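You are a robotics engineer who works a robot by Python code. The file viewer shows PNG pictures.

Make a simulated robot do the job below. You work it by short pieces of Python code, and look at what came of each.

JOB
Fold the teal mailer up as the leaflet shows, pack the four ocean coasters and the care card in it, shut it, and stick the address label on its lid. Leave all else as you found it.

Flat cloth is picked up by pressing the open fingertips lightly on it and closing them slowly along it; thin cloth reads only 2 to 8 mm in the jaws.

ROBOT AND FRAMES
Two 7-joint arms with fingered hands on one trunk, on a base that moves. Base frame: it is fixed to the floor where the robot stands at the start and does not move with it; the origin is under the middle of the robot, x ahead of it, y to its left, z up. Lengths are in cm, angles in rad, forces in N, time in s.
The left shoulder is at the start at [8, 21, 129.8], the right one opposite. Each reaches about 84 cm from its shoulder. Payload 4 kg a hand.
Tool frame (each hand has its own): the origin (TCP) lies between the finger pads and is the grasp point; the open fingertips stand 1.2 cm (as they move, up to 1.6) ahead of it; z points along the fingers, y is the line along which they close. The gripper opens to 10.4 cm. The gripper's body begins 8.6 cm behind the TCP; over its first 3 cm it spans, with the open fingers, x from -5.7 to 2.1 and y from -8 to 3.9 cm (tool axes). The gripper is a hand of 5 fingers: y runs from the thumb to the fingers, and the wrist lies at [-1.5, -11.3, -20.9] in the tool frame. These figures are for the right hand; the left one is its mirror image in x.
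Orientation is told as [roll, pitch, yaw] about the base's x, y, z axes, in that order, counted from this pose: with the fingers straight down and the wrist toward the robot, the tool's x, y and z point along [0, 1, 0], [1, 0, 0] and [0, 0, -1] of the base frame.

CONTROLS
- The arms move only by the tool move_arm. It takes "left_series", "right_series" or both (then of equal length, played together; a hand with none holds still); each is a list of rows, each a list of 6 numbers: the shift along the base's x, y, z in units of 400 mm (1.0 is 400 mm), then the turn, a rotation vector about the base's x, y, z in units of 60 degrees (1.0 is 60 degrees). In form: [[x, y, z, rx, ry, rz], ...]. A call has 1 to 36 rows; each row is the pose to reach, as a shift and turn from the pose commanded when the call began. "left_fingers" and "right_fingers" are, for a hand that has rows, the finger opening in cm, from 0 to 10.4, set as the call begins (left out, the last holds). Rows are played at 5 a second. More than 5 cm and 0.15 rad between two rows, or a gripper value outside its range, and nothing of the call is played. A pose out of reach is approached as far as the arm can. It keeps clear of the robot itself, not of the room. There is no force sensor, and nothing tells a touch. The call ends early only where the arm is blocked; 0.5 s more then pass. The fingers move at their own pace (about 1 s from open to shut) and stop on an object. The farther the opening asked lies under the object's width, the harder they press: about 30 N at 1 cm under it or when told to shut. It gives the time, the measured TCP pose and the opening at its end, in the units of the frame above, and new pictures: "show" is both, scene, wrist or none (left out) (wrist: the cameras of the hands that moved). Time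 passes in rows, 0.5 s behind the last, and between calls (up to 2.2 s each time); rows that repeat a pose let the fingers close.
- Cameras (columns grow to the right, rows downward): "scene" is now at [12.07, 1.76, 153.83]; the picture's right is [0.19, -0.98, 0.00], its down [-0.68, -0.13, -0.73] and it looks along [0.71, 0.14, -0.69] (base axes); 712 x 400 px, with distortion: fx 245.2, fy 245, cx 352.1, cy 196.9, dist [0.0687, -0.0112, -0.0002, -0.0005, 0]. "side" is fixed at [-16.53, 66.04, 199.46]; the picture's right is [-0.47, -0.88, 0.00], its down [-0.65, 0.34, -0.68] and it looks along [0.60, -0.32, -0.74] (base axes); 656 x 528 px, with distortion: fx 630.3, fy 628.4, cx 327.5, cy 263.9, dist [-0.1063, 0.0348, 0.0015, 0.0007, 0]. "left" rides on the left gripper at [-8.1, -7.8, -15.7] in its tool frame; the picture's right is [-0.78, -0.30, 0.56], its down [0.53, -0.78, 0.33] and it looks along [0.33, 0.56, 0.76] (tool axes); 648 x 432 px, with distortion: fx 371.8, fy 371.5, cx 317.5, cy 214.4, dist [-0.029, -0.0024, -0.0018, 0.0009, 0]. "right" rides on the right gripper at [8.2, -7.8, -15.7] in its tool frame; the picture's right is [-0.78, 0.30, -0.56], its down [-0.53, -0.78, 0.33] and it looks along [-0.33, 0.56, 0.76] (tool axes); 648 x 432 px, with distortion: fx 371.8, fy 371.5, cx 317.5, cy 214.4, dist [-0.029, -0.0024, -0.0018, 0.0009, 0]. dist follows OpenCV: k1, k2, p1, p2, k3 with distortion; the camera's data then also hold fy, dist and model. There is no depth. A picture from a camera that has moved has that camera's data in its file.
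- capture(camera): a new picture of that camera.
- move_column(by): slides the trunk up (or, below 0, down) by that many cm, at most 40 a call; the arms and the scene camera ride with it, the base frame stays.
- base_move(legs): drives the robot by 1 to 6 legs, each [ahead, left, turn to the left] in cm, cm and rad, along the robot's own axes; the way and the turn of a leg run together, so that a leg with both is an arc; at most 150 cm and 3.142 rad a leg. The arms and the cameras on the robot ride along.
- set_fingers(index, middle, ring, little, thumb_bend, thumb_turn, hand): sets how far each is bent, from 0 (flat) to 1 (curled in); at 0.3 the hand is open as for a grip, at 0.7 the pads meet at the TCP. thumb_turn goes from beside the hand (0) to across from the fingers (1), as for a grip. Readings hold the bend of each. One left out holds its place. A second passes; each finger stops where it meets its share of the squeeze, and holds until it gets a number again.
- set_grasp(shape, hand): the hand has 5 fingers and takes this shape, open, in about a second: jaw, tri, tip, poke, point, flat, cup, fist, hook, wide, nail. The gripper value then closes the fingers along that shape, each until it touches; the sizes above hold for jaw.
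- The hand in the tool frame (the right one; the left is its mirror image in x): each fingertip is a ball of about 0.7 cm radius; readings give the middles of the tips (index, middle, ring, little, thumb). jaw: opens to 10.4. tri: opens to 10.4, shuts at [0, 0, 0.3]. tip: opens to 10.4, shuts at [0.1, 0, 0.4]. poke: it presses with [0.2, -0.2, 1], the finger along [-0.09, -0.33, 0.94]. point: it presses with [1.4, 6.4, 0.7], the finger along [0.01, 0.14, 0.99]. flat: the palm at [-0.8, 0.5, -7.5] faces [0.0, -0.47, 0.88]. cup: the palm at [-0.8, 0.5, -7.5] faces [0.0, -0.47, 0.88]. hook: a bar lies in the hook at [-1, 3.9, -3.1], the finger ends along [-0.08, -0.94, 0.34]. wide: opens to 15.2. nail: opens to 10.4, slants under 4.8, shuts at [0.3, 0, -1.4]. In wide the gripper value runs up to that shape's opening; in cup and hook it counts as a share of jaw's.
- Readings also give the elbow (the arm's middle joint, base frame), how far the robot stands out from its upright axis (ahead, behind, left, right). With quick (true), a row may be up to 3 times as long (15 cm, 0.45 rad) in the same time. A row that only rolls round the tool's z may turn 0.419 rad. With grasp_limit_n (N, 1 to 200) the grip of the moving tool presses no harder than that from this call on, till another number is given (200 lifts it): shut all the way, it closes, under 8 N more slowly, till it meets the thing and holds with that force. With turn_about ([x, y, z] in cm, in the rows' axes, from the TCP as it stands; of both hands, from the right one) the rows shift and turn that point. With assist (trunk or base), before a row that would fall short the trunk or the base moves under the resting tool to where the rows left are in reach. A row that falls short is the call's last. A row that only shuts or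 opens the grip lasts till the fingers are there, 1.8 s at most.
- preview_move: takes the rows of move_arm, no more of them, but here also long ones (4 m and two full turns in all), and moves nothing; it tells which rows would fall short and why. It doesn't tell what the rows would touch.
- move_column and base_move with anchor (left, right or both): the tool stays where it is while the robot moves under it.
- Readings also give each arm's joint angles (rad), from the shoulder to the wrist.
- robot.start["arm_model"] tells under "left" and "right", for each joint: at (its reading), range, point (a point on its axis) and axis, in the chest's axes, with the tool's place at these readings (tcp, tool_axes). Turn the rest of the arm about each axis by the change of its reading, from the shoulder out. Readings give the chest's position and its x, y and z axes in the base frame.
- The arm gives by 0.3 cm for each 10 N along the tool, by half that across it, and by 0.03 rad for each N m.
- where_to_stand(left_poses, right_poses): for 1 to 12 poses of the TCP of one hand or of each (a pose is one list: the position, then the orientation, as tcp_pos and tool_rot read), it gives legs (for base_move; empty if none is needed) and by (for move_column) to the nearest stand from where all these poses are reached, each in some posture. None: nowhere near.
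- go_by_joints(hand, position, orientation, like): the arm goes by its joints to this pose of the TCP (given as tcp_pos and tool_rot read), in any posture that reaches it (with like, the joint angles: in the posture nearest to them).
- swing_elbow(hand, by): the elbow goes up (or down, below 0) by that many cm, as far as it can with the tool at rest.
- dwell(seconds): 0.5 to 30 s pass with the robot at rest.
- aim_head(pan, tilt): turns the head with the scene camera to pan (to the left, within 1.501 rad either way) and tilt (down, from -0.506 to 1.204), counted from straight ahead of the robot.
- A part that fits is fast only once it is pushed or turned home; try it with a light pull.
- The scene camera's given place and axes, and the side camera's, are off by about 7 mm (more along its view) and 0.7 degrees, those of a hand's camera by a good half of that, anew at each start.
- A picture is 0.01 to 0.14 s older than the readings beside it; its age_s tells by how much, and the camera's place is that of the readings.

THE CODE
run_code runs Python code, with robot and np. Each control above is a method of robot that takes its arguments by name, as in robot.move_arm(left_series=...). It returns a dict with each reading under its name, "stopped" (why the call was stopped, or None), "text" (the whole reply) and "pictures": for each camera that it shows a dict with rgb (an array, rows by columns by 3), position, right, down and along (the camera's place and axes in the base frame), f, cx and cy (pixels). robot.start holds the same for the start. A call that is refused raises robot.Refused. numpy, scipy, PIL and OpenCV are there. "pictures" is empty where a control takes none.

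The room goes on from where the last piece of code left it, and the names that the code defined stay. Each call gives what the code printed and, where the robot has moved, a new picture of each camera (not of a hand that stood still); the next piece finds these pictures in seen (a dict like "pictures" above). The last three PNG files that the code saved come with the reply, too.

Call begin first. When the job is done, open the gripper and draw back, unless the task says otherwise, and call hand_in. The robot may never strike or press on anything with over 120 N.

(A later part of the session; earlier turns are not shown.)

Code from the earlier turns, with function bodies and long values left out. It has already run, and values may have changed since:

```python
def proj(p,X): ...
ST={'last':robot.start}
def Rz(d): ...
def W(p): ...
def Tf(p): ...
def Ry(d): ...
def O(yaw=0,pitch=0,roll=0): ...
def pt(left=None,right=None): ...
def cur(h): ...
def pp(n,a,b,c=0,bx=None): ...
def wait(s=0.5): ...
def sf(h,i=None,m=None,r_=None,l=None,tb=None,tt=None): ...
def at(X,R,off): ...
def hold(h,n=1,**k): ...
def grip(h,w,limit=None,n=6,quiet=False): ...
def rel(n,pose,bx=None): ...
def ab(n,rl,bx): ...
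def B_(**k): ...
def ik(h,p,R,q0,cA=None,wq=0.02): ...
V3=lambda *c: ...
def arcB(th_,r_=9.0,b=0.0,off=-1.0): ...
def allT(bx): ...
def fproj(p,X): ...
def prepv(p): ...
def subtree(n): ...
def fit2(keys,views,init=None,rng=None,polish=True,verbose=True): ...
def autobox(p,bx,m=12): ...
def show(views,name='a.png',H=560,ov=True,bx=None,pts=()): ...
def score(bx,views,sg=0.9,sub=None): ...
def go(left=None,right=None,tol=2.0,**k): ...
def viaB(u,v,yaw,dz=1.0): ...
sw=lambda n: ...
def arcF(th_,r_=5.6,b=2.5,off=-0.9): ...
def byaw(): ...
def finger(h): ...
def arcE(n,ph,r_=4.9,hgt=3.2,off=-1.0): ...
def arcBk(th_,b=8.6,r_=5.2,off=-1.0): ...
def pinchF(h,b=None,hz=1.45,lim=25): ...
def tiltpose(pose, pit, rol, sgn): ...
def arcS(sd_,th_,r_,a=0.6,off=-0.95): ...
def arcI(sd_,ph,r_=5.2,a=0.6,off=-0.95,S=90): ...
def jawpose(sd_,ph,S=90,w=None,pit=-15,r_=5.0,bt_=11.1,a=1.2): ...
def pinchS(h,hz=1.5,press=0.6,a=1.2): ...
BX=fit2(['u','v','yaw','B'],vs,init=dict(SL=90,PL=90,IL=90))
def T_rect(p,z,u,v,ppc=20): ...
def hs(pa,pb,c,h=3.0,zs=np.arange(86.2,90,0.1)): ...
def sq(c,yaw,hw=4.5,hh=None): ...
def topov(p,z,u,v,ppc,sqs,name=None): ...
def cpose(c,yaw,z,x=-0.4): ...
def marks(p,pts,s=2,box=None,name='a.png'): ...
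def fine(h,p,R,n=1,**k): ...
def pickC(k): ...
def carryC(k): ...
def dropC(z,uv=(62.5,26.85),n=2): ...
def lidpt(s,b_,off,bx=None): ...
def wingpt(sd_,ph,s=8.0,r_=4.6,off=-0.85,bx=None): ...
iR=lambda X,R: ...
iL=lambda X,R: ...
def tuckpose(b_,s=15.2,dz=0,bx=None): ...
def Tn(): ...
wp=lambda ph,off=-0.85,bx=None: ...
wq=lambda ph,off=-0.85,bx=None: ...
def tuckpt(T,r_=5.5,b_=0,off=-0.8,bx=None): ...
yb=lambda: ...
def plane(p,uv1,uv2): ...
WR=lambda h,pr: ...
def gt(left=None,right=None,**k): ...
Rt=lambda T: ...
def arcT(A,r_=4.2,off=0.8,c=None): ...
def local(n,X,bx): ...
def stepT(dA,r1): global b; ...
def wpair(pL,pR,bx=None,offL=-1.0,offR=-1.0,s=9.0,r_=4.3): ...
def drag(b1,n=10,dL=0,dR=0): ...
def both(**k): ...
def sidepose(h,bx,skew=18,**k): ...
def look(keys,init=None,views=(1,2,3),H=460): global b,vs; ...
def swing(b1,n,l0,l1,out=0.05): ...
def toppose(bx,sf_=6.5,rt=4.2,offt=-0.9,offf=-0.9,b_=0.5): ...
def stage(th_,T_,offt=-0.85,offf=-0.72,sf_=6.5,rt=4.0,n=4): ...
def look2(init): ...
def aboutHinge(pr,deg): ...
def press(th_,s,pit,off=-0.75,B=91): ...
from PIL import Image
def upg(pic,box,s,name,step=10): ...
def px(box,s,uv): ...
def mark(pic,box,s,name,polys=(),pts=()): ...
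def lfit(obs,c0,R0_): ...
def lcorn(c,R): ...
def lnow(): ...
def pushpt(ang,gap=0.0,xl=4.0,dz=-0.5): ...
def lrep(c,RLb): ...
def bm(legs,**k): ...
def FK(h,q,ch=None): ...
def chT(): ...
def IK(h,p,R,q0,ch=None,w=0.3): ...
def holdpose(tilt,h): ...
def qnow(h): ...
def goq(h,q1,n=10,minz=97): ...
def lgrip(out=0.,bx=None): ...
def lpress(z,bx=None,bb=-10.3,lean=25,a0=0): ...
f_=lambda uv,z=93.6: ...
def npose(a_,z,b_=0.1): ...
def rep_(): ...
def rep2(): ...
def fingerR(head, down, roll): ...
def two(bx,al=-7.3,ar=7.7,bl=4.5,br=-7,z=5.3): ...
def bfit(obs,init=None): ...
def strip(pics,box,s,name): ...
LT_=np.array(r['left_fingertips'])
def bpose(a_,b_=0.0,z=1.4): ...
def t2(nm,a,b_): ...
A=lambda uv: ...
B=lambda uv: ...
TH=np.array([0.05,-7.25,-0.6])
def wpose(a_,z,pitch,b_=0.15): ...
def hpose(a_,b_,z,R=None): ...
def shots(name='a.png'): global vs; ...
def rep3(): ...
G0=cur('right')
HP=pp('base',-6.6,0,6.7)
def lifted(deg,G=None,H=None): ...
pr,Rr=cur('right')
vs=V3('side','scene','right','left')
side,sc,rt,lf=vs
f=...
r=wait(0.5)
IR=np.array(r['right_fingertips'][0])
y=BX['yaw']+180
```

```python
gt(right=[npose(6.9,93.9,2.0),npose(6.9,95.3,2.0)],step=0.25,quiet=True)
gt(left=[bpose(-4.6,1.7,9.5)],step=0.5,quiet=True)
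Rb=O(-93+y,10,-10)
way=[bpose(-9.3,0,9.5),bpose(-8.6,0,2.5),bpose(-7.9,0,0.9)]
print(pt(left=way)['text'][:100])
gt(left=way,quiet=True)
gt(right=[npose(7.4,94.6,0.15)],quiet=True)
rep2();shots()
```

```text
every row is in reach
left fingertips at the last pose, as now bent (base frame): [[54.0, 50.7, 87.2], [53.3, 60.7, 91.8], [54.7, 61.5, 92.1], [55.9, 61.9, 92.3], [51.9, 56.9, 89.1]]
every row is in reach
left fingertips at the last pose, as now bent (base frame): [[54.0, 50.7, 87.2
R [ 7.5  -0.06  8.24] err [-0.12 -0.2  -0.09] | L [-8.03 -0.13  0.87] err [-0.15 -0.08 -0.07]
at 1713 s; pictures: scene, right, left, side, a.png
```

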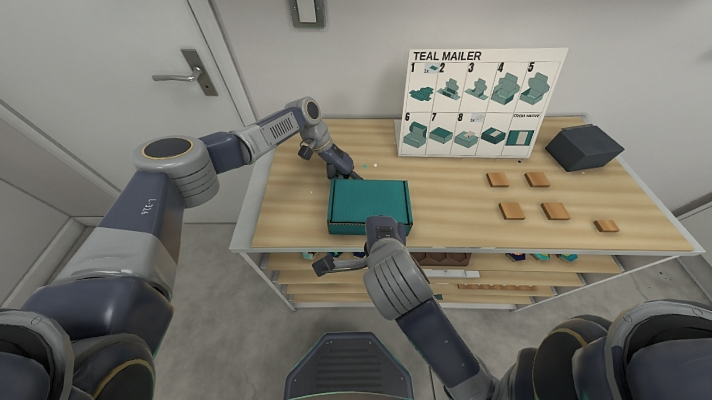

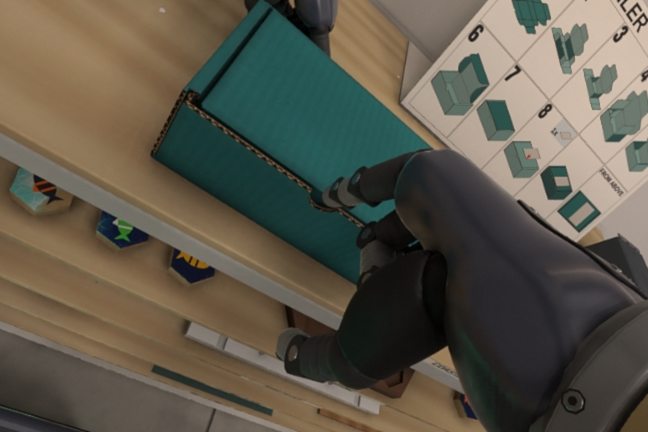

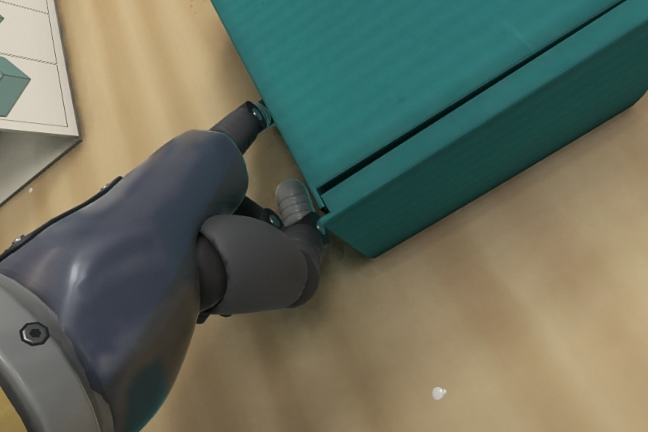

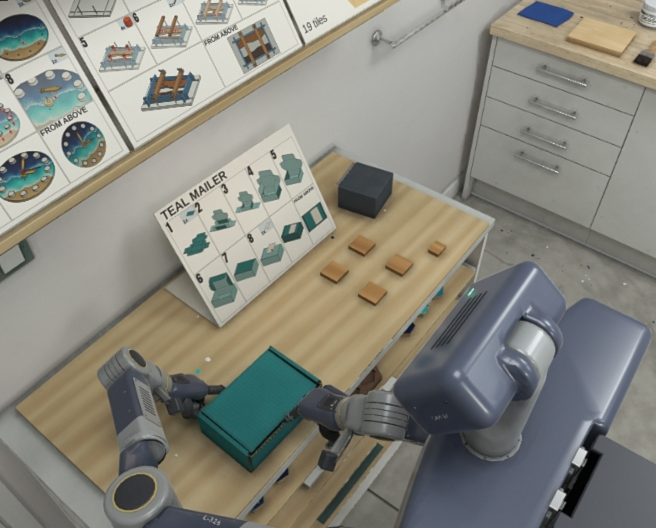

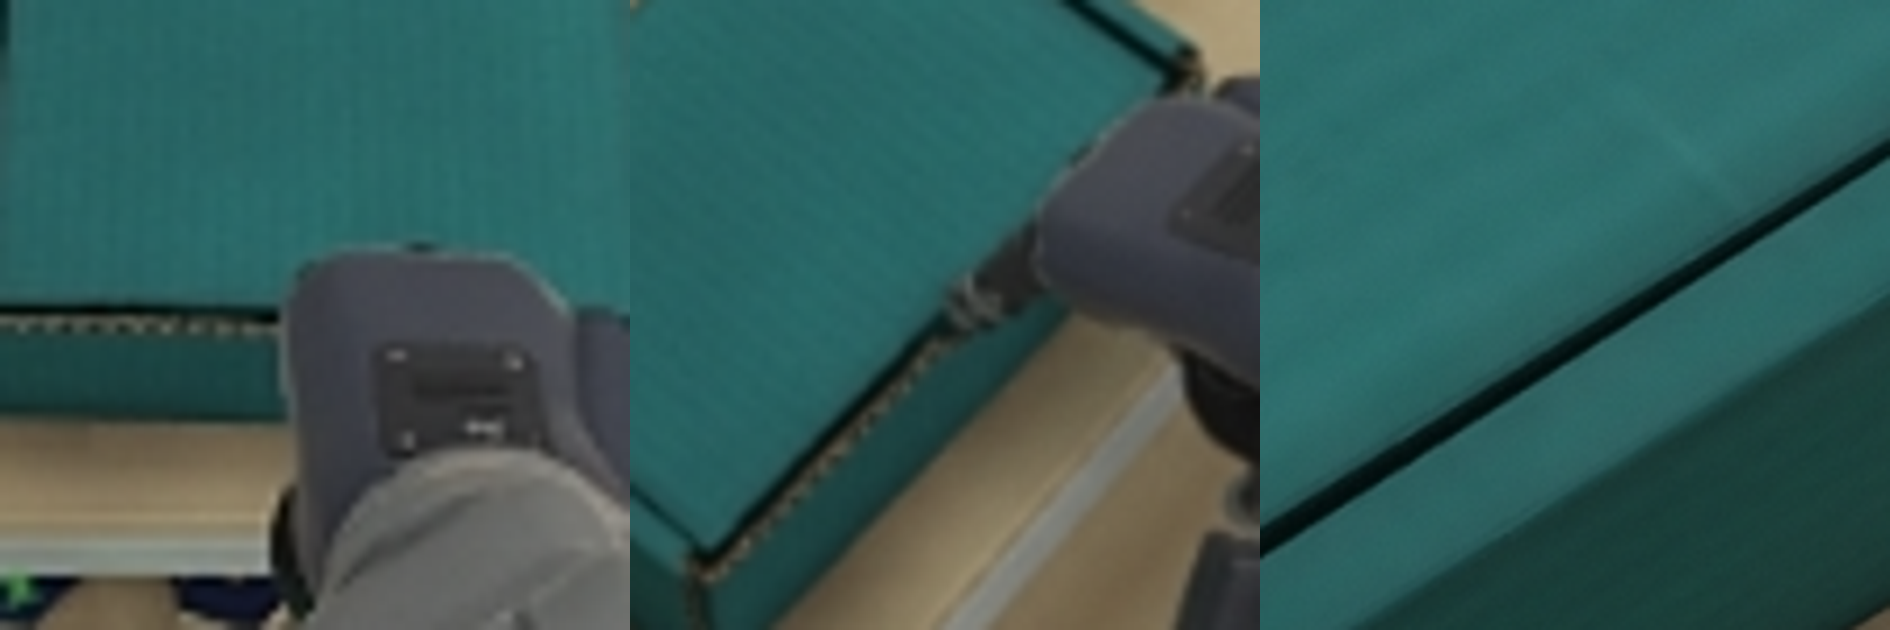

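```python
def shots(name='a.png'):
    global vs
    vs=V3('side','scene','right','left')
    ims=[]
    for p,hw,X in((vs[2],60,(6.5,0,6.5)),(vs[2],60,(6.5,-9,6.5)),(vs[3],60,(-6.8,-9,6.8))):
        c=np.array(proj(p,[W(pp('base',*X))])[0]).round().astype(int)
        c=np.clip(c,hw,np.array(p['rgb'].shape[1::-1])-hw)
        ims.append(np.array(Image.fromarray(p['rgb']).crop((c[0]-hw,c[1]-hw,c[0]+hw,c[1]+hw)).resize((630,630),Image.BICUBIC)))
    Image.fromarray(np.hstack(ims)).save(name)
def rep4(): rep2();print('   ',ST['last']['right_fingertips'][0],ST['last']['left_fingertips'][0])
gt(left=[bpose(-7.5,-0.2,0.8),bpose(-7.5,-0.2,-0.3)],right=[npose(7.35,93.8,0.3),npose(7.35,93.1,0.3)],step=0.2,quiet=True);rep4();shots('b.png')
gt(right=[npose(6.1,93.1,0.3)],step=0.15,quiet=True);rep4();shots()
```

```text
R [ 7.54 -0.06  6.67] err [-0.03 -0.35 -0.15] | L [-7.45 -0.16  0.36] err [0.07 0.11 0.34]
    [0.63, 5.71, 0.25] [-1.23, 9.54, -2.47]
R [6.32 0.09 6.64] err [ 0.1  -0.16 -0.1 ] | L [-7.43 -0.13  0.25] err [0.12 0.14 0.24]
    [0.66, 5.8, 0.34] [-1.23, 9.54, -2.47]
at 1718 s; pictures: scene, right, left, side, b.png, a.png
```

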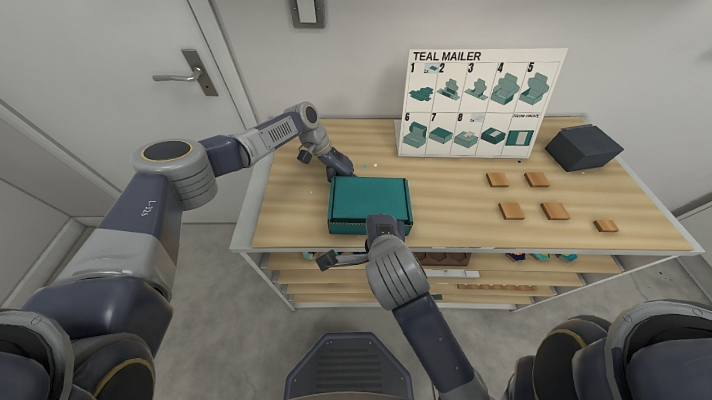

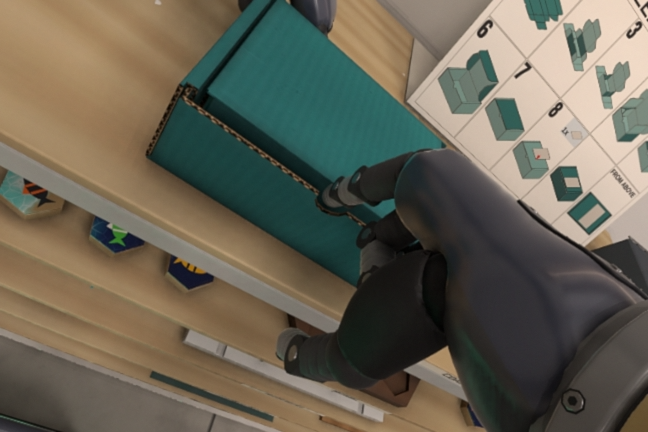

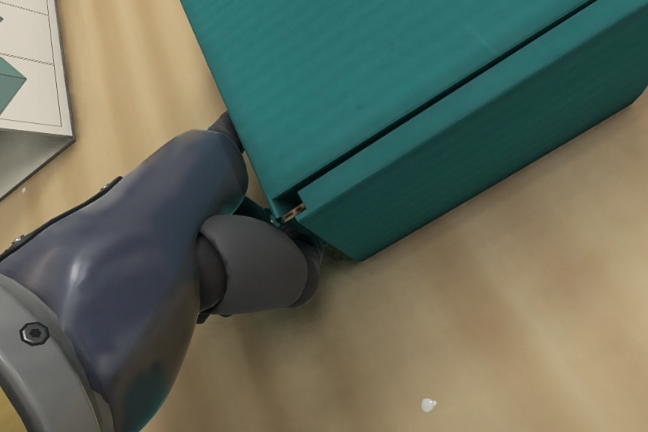

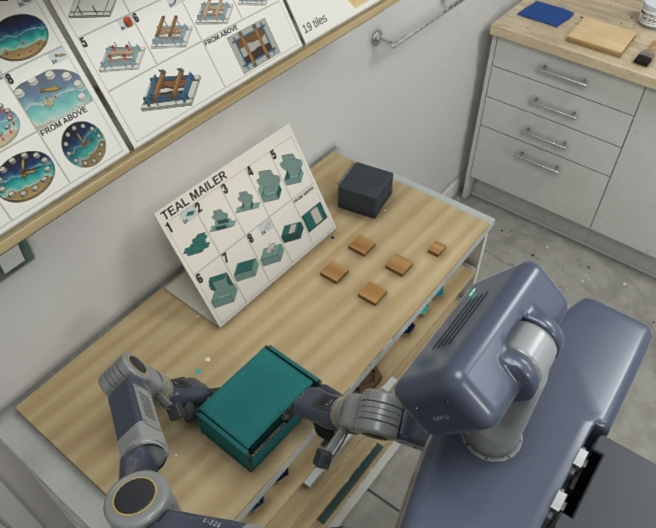

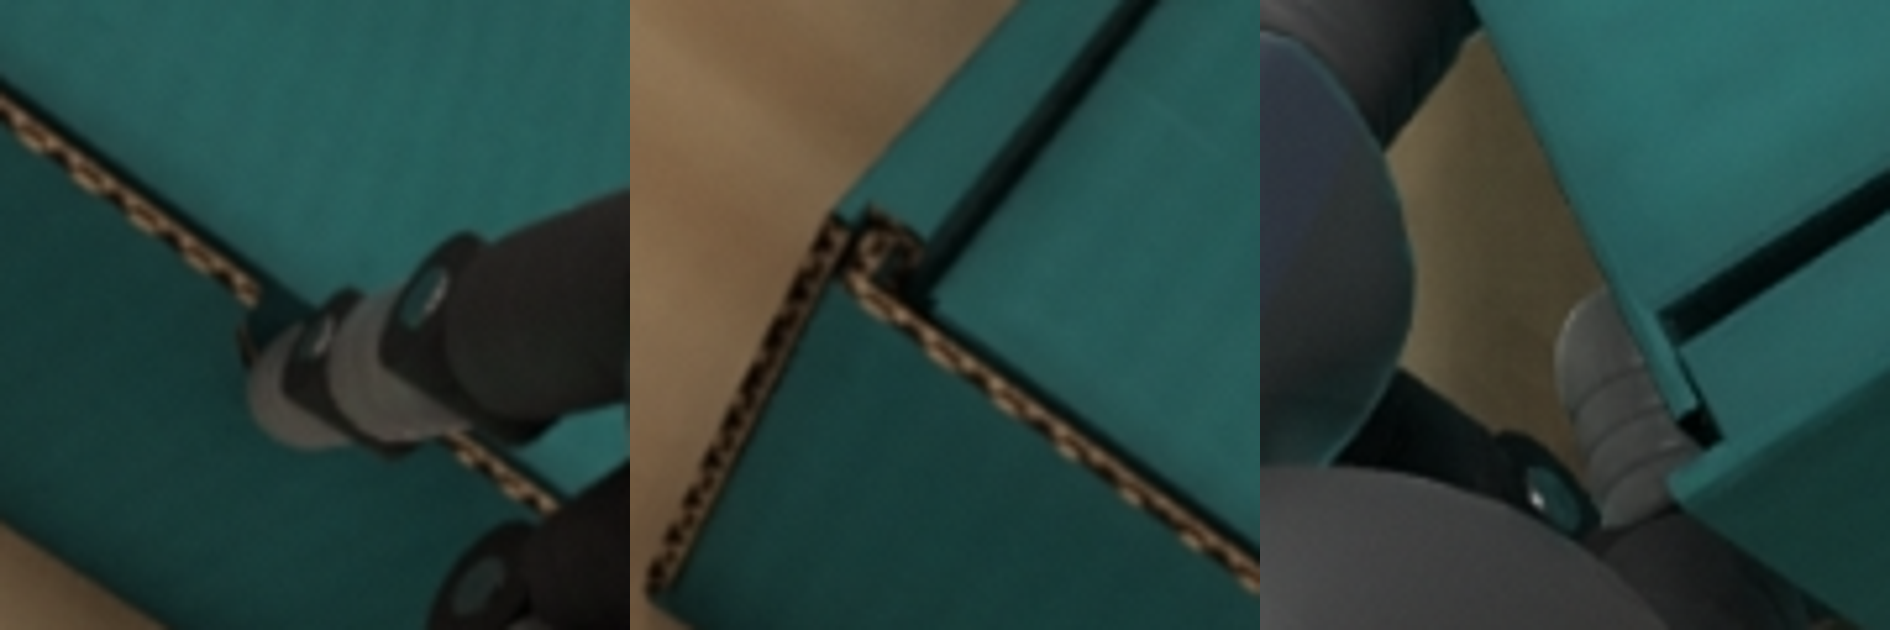

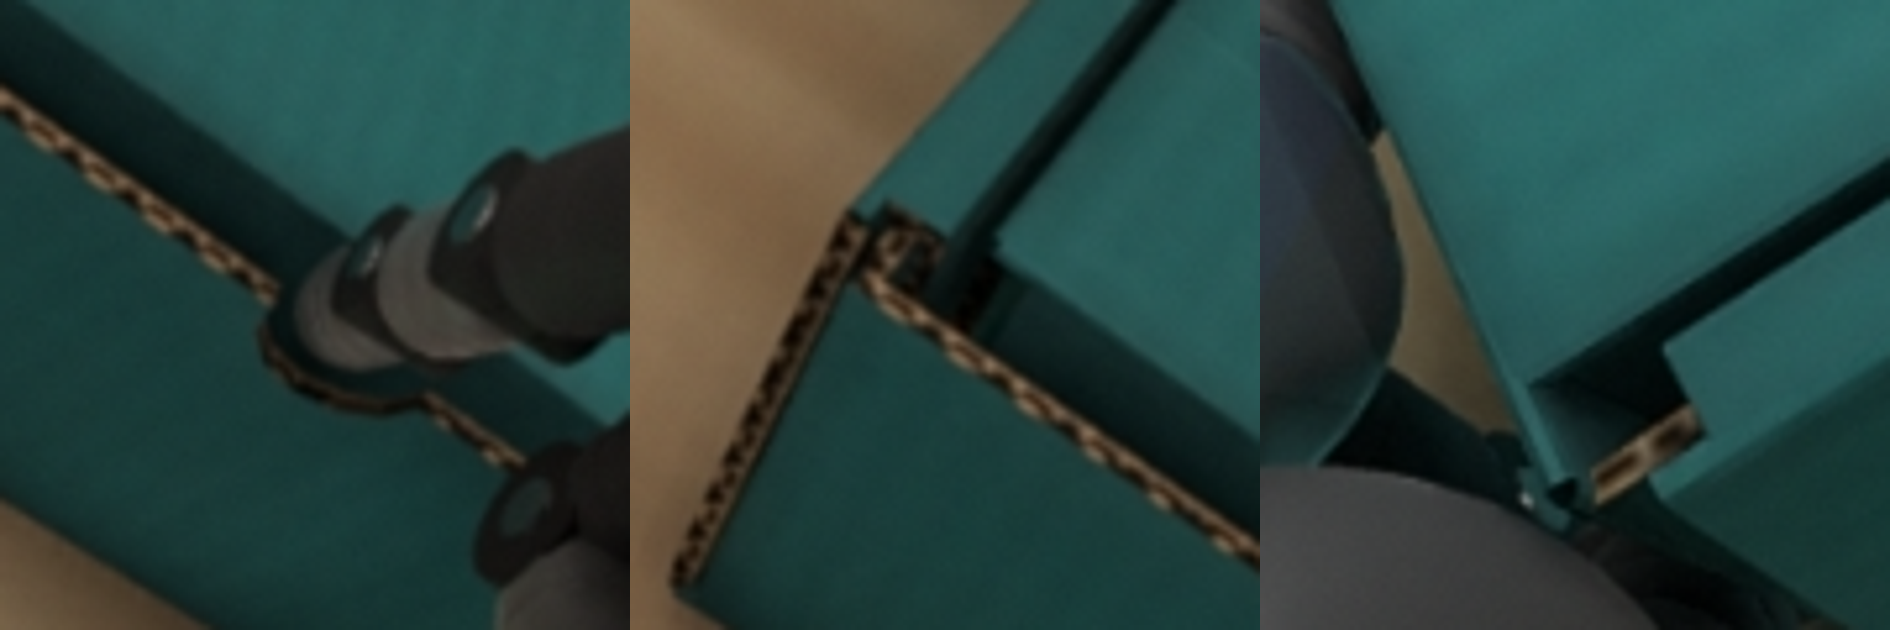

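```python
gt(right=[npose(6.1,92.3,0.3),npose(6.0,91.4,0.3)],step=0.15,quiet=True);rep4();shots()
```

```text
R [6.9  0.75 4.88] err [-0.05 -0.27  0.06] | L [-7.77  0.05  0.38] err [-0.08  0.18  0.25]
    [-0.12, 4.94, 0.49] [-1.07, 9.65, -2.65]
at 1722 s; pictures: scene, right, side, a.png
```

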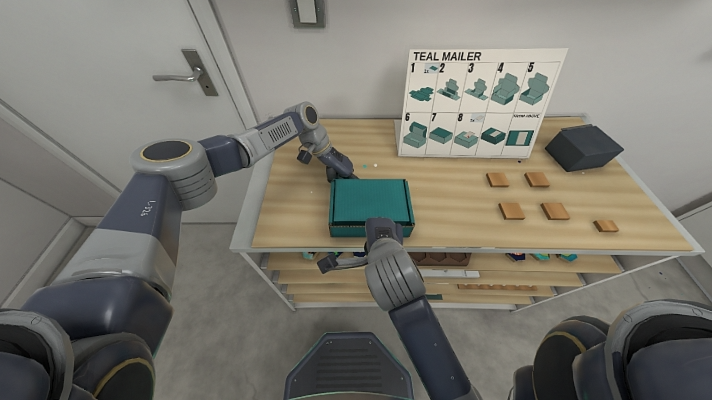

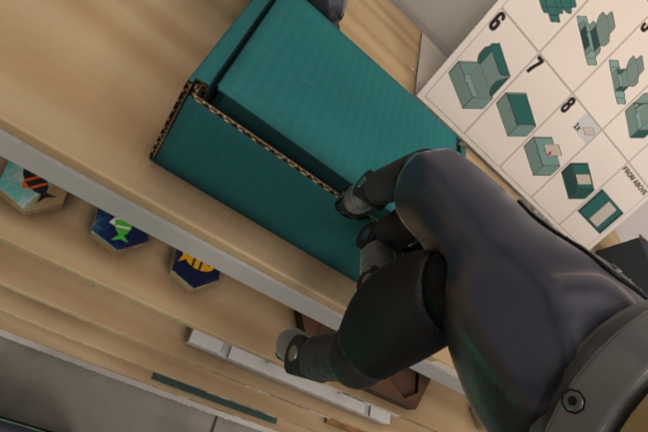

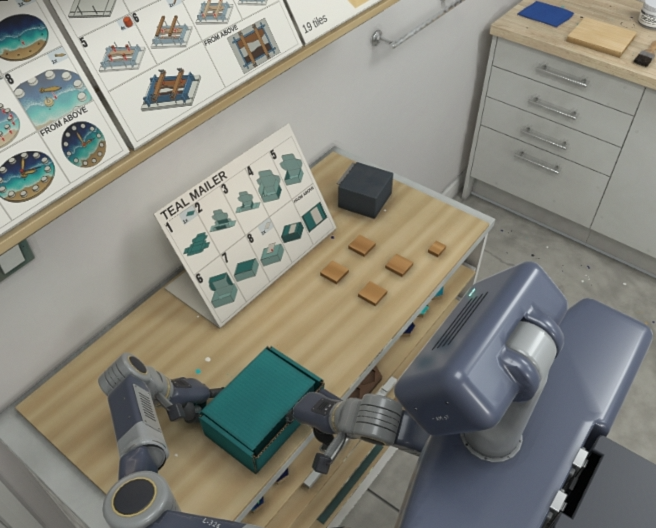

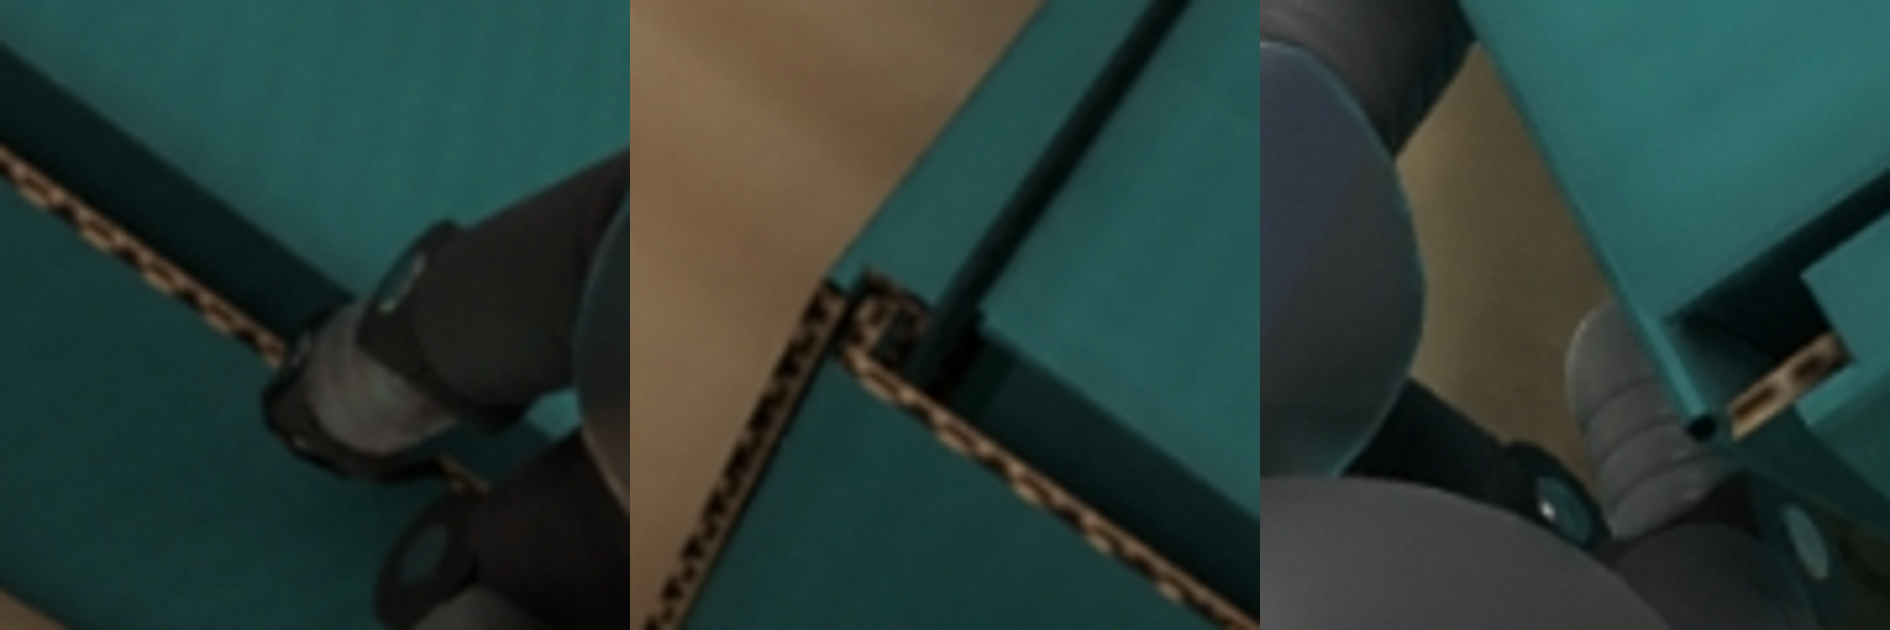

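```python
side,sc,rt,lf=vs
Image.fromarray(lf['rgb']).resize((1296,864),Image.BICUBIC).save('b.png')
Image.fromarray(rt['rgb']).crop((130,60,450,300)).resize((1600,1200),Image.BICUBIC).save('c.png')
r=ST['last'];print(r['right_fingertips'],r['right_bend'])
```

```text
[[-0.12, 4.94, 0.49], [-1.04, -0.75, -5.81], [-2.47, -0.84, -6.35], [-3.6, -0.87, -6.65], [0.0, -3.42, 0.31]] [0.36, 1.0, 1.0, 1.0, 0.48, 1.0]
at 1722 s; pictures: b.png, c.png
```

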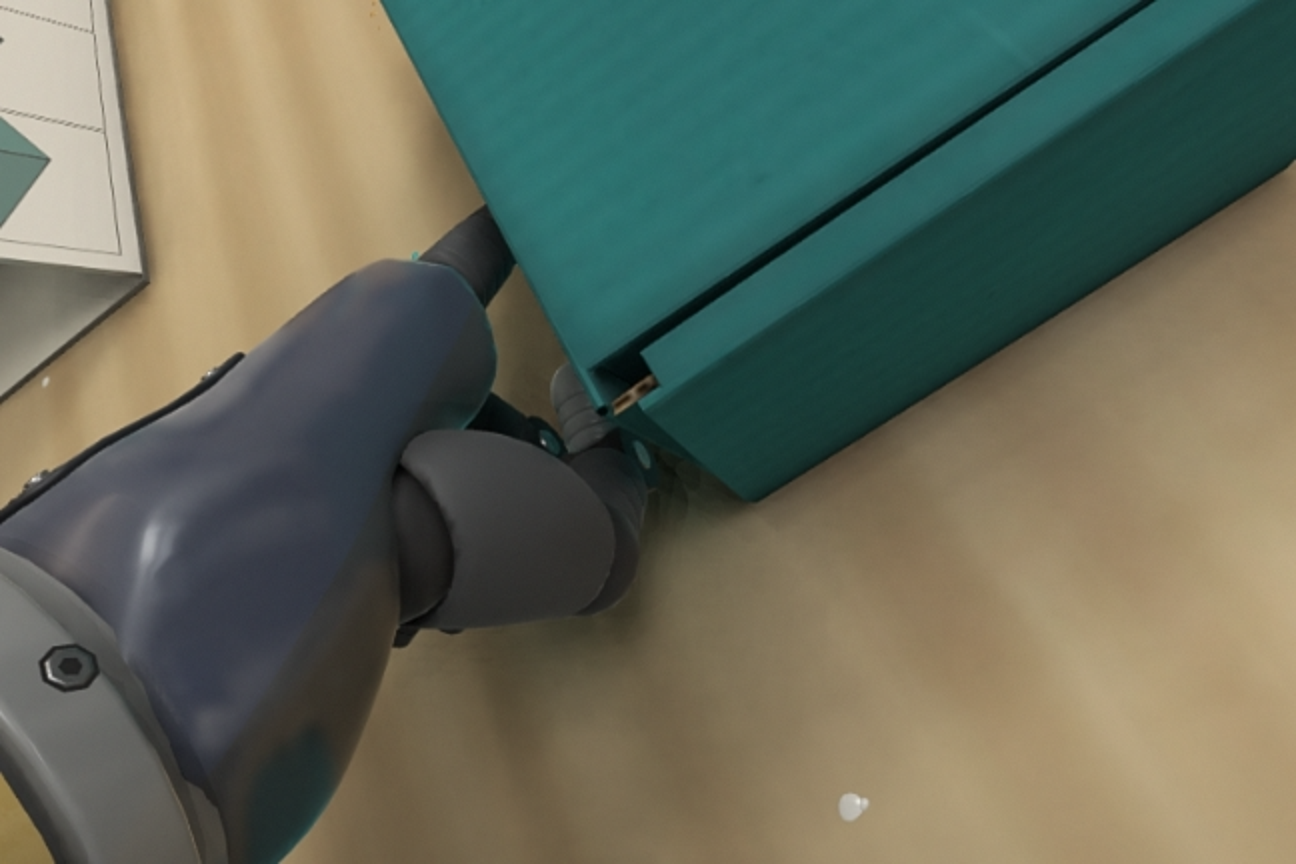

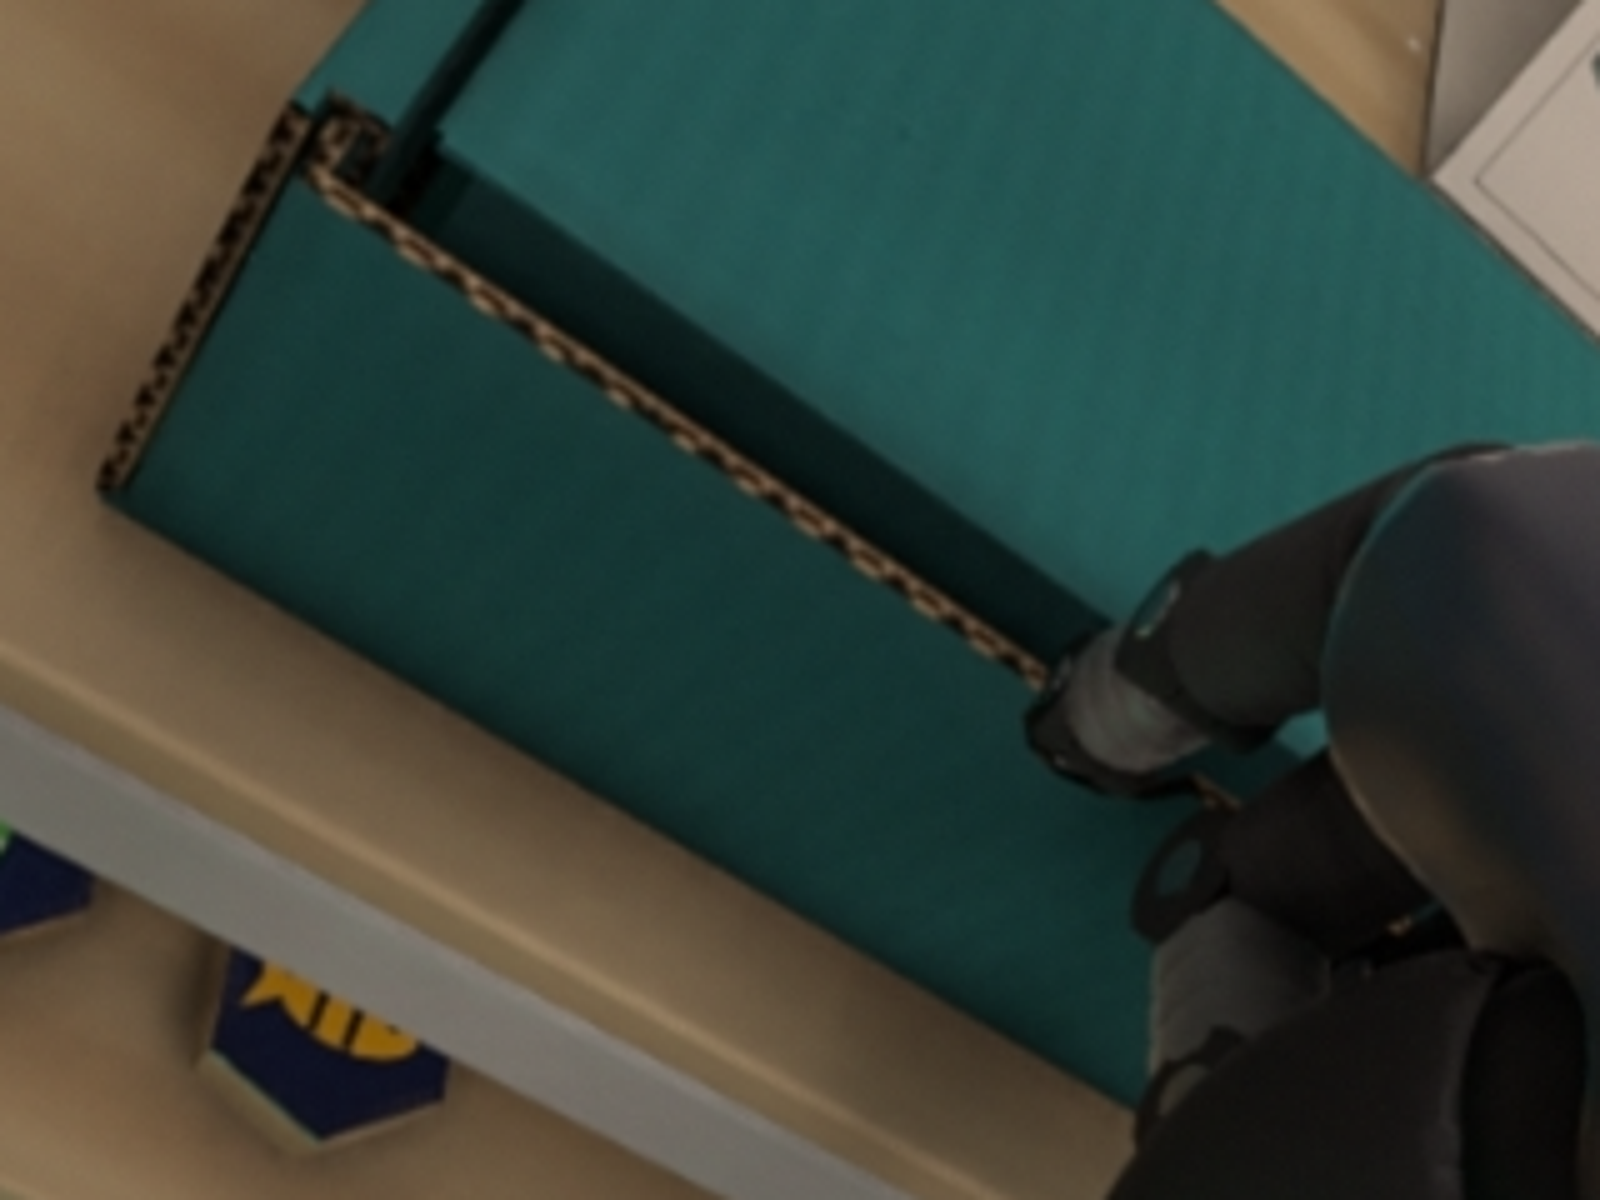

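```python
f=bfit([(lf,'RLb',(376,251)),(lf,'RLt',(320,202)),(rt,'FLb',px((130,60),5,(100,490))),(rt,'FLt',px((130,60),5,(290,105))),(side,'FLb',(256,473))])
BX.update(f);rep4()
y=BX['yaw']+180
def rpose(a_,z,pitch,b_=0.25):
    X=pp('base',a_,b_,0);X[2]=z;return at(X,O(y,pitch),IR)
gt(right=[rpose(5.4,91.6,-8),rpose(4.9,91.7,-15),rpose(4.5,91.9,-21)],step=0.2,quiet=True);rep4();shots()
```

```text
box [  62.48   22.94 -179.35] res [0.15 0.16 0.23 0.2  0.32]
R [6.72 0.24 4.88] err [-0.07 -0.27  0.06] | L [-7.97  0.5   0.38] err [-0.07  0.19  0.25]
    [-0.12, 4.94, 0.49] [-1.07, 9.65, -2.65]
R [ 5.43 -0.03  5.2 ] err [ 0.27 -0.34 -0.1 ] | L [-7.75  0.45  0.08] err [0.25 0.22 0.24]
    [0.55, 5.22, 0.36] [-0.95, 9.6, -2.35]
at 1725 s; pictures: scene, right, side, a.png
```

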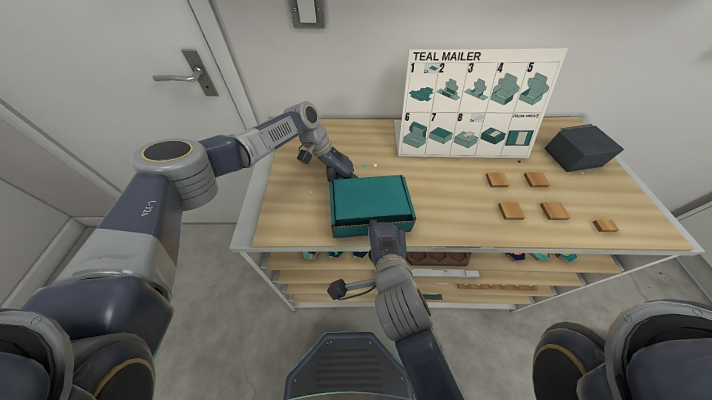

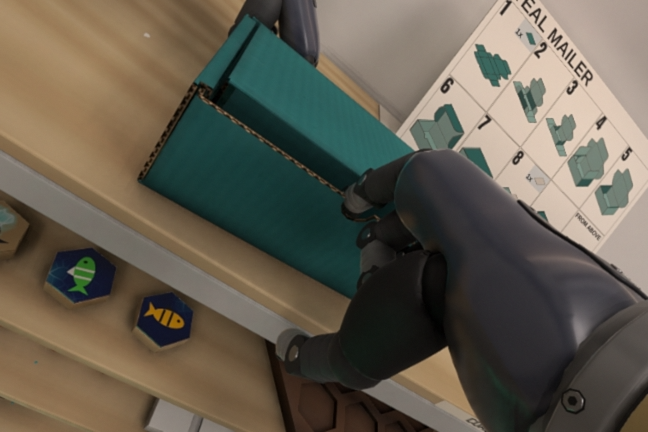

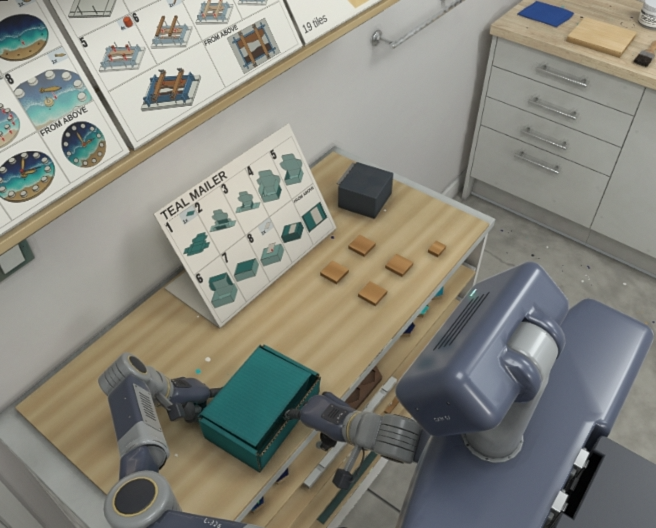

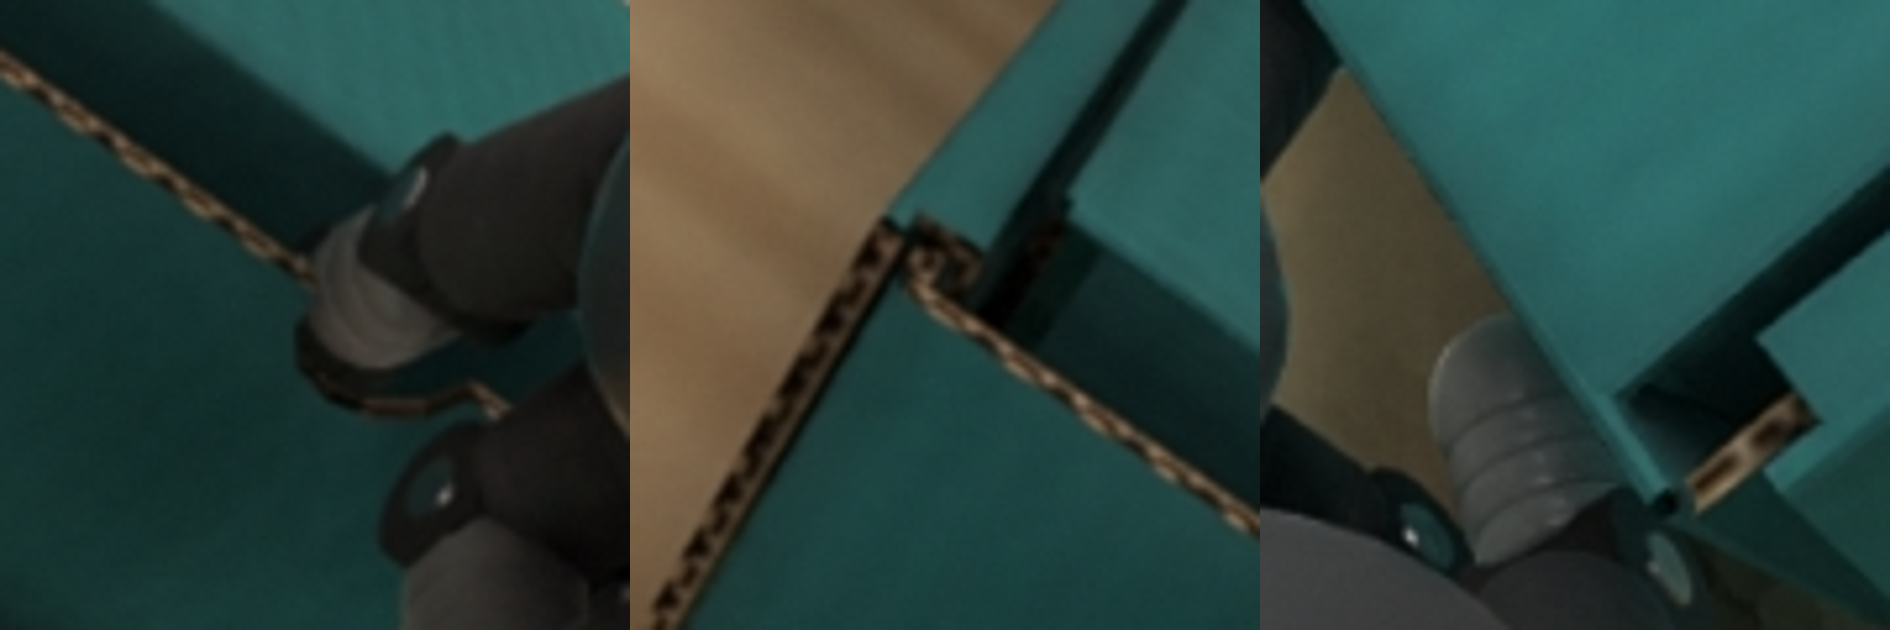

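```python
side,sc,rt,lf=vs
Image.fromarray(side['rgb']).crop((180,320,360,490)).resize((1260,1190),Image.BICUBIC).save('a.png')
Image.fromarray(sc['rgb']).crop((310,155,440,255)).resize((1300,1000),Image.BICUBIC).save('b.png')
Image.fromarray(lf['rgb']).resize((1296,864),Image.BICUBIC).save('c.png')
```

```text
at 1725 s; pictures: a.png, b.png, c.png
```

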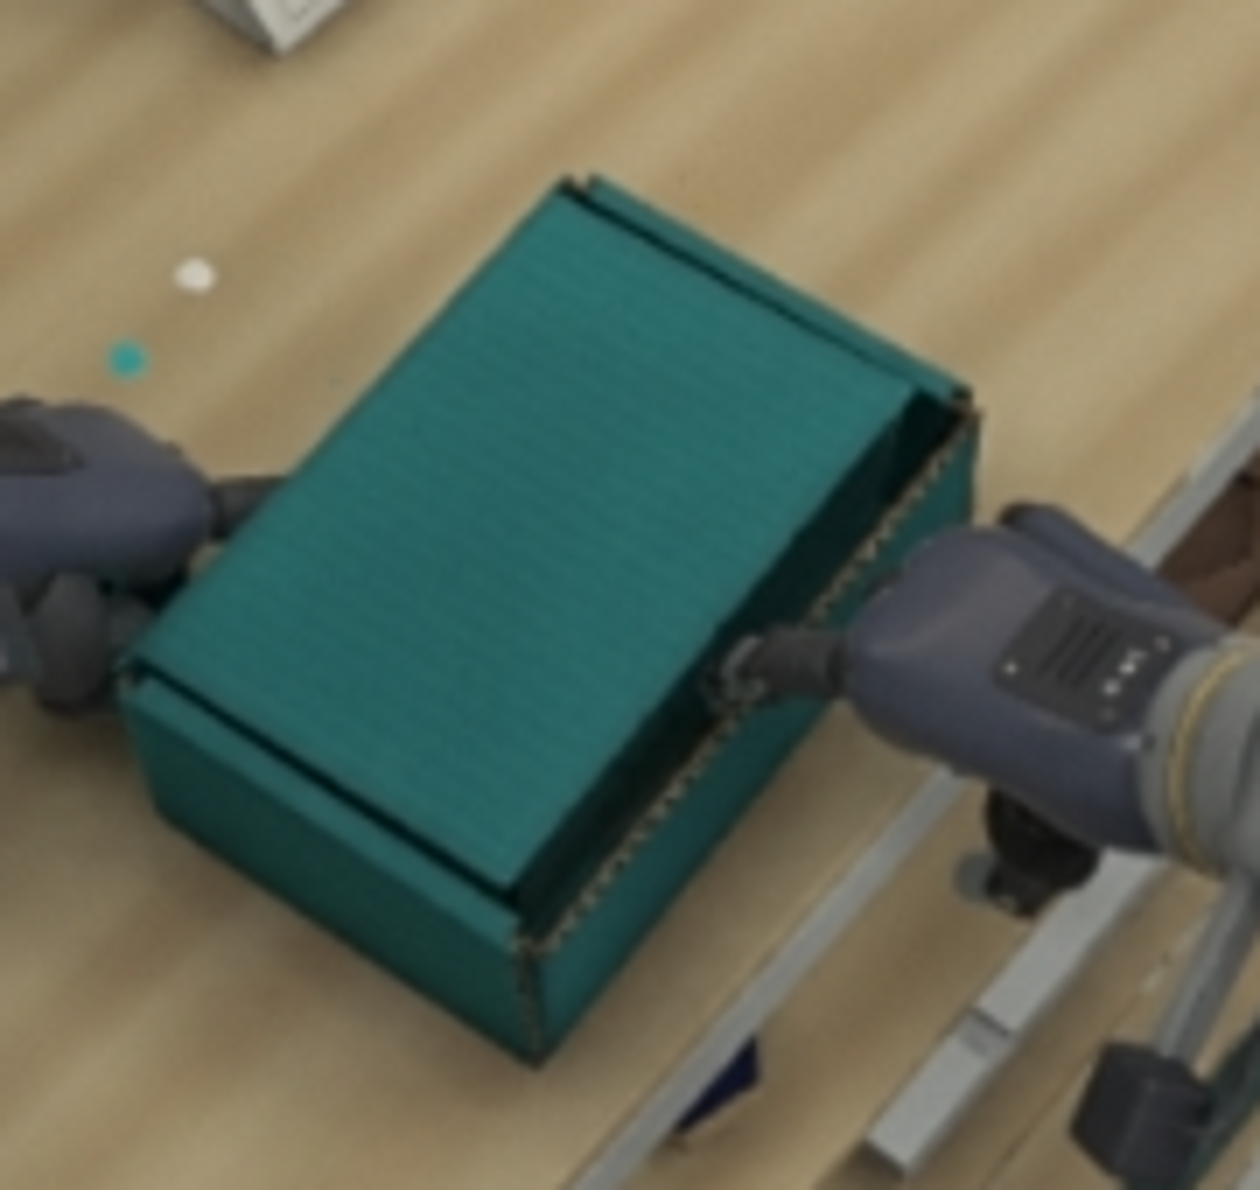

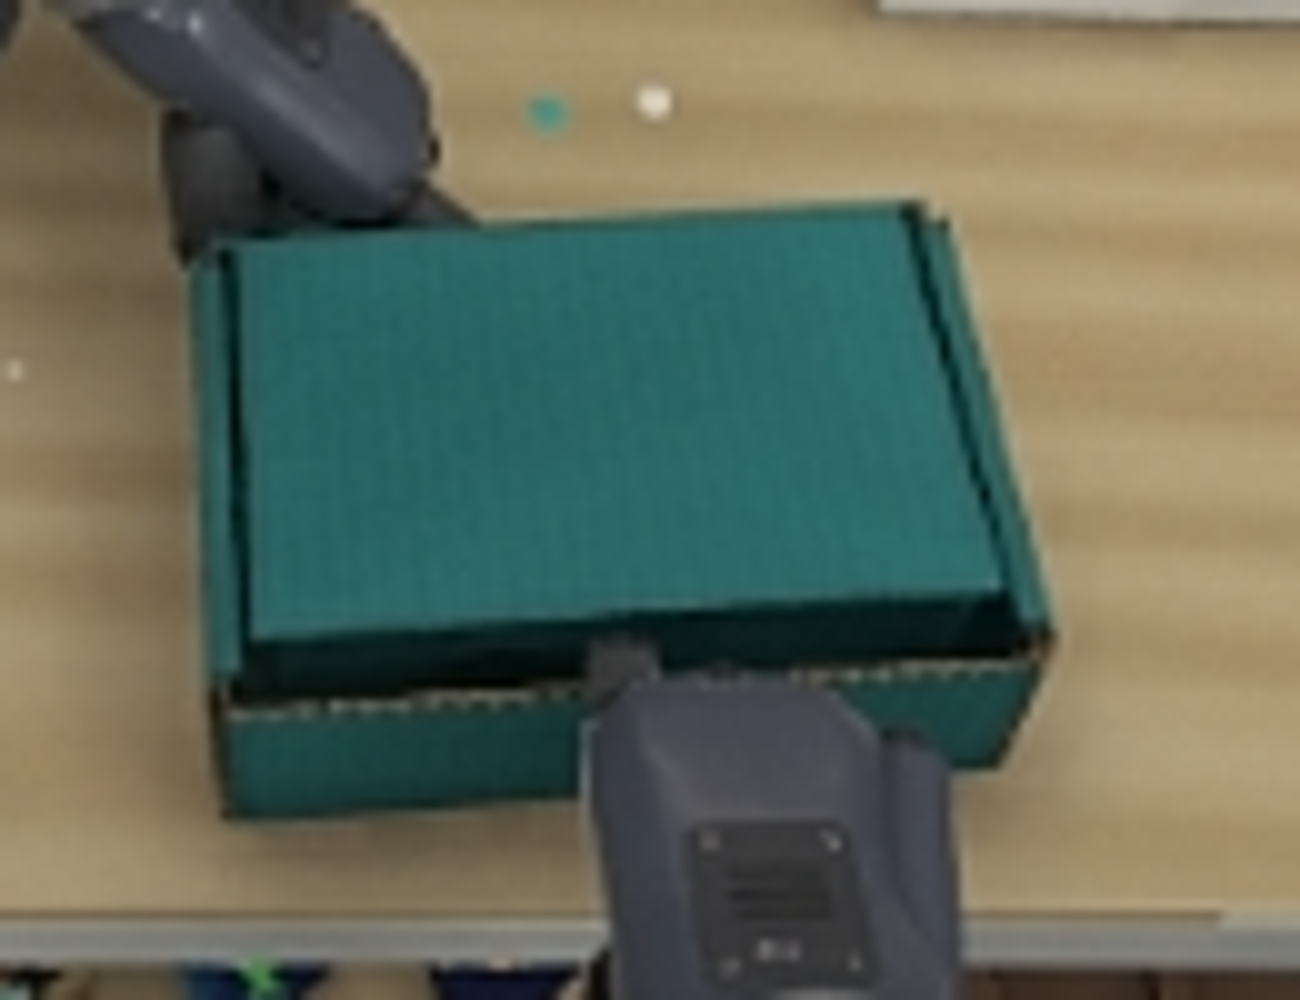

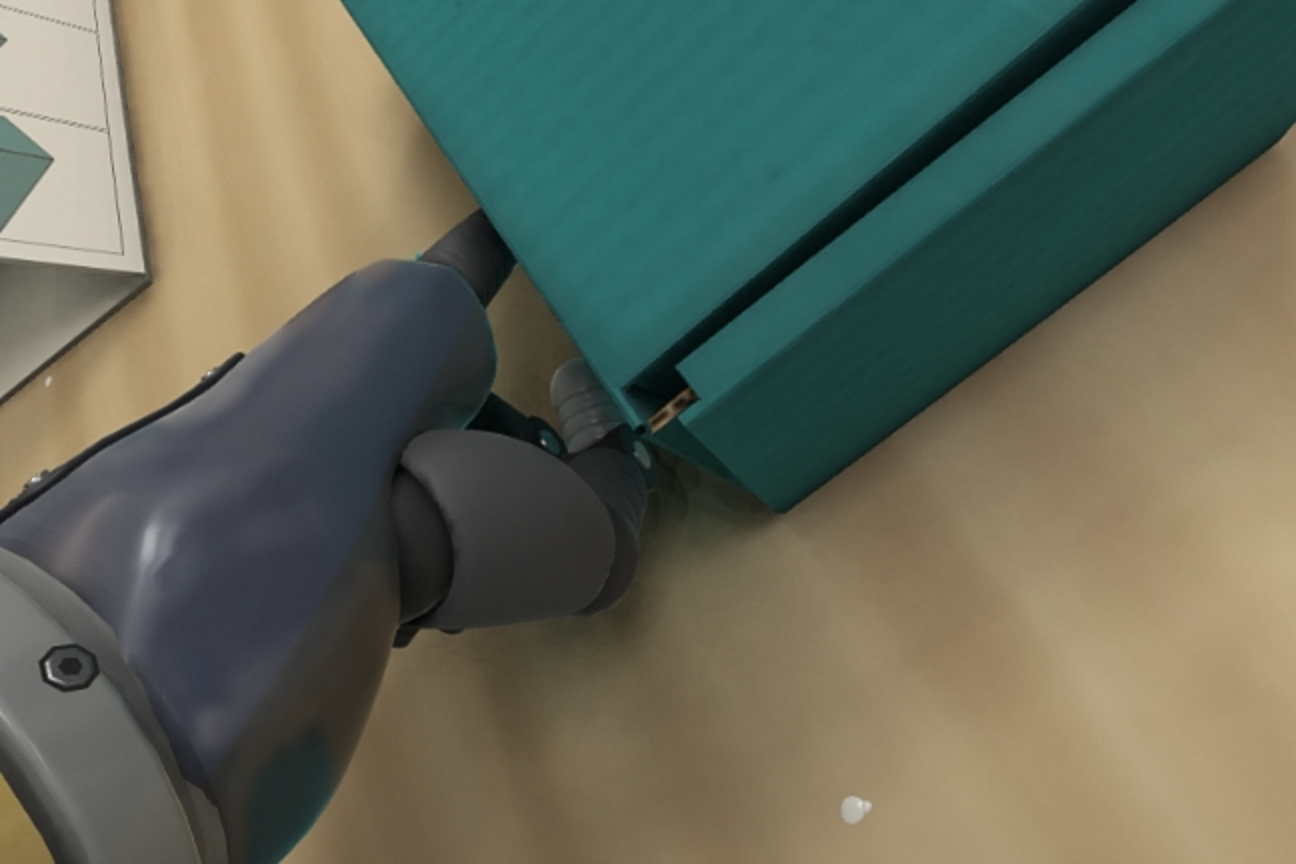

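```python
gt(right=[rpose(4.4,92.6,-26,0.5),rpose(4.4,93.5,-31,0.5)],step=0.25,quiet=True);rep4()
def shots(name='a.png'):
    global vs
    vs=V3('side','scene','right','left')
    Image.fromarray(np.hstack([np.array(Image.fromarray(vs[0]['rgb']).crop((180,310,360,490)).resize((900,900),Image.BICUBIC)),np.array(Image.fromarray(vs[1]['rgb']).crop((305,125,440,260)).resize((900,900),Image.BICUBIC))])).save(name)
shots()
```

```text
R [4.41 1.02 7.46] err [ 0.11 -0.25 -0.05] | L [-7.93  0.48  0.24] err [-0.12 -0.09  0.07]
    [-0.17, 6.19, 0.1] [-1.22, 9.88, -2.76]
at 1727 s; pictures: scene, right, left, side, a.png
```

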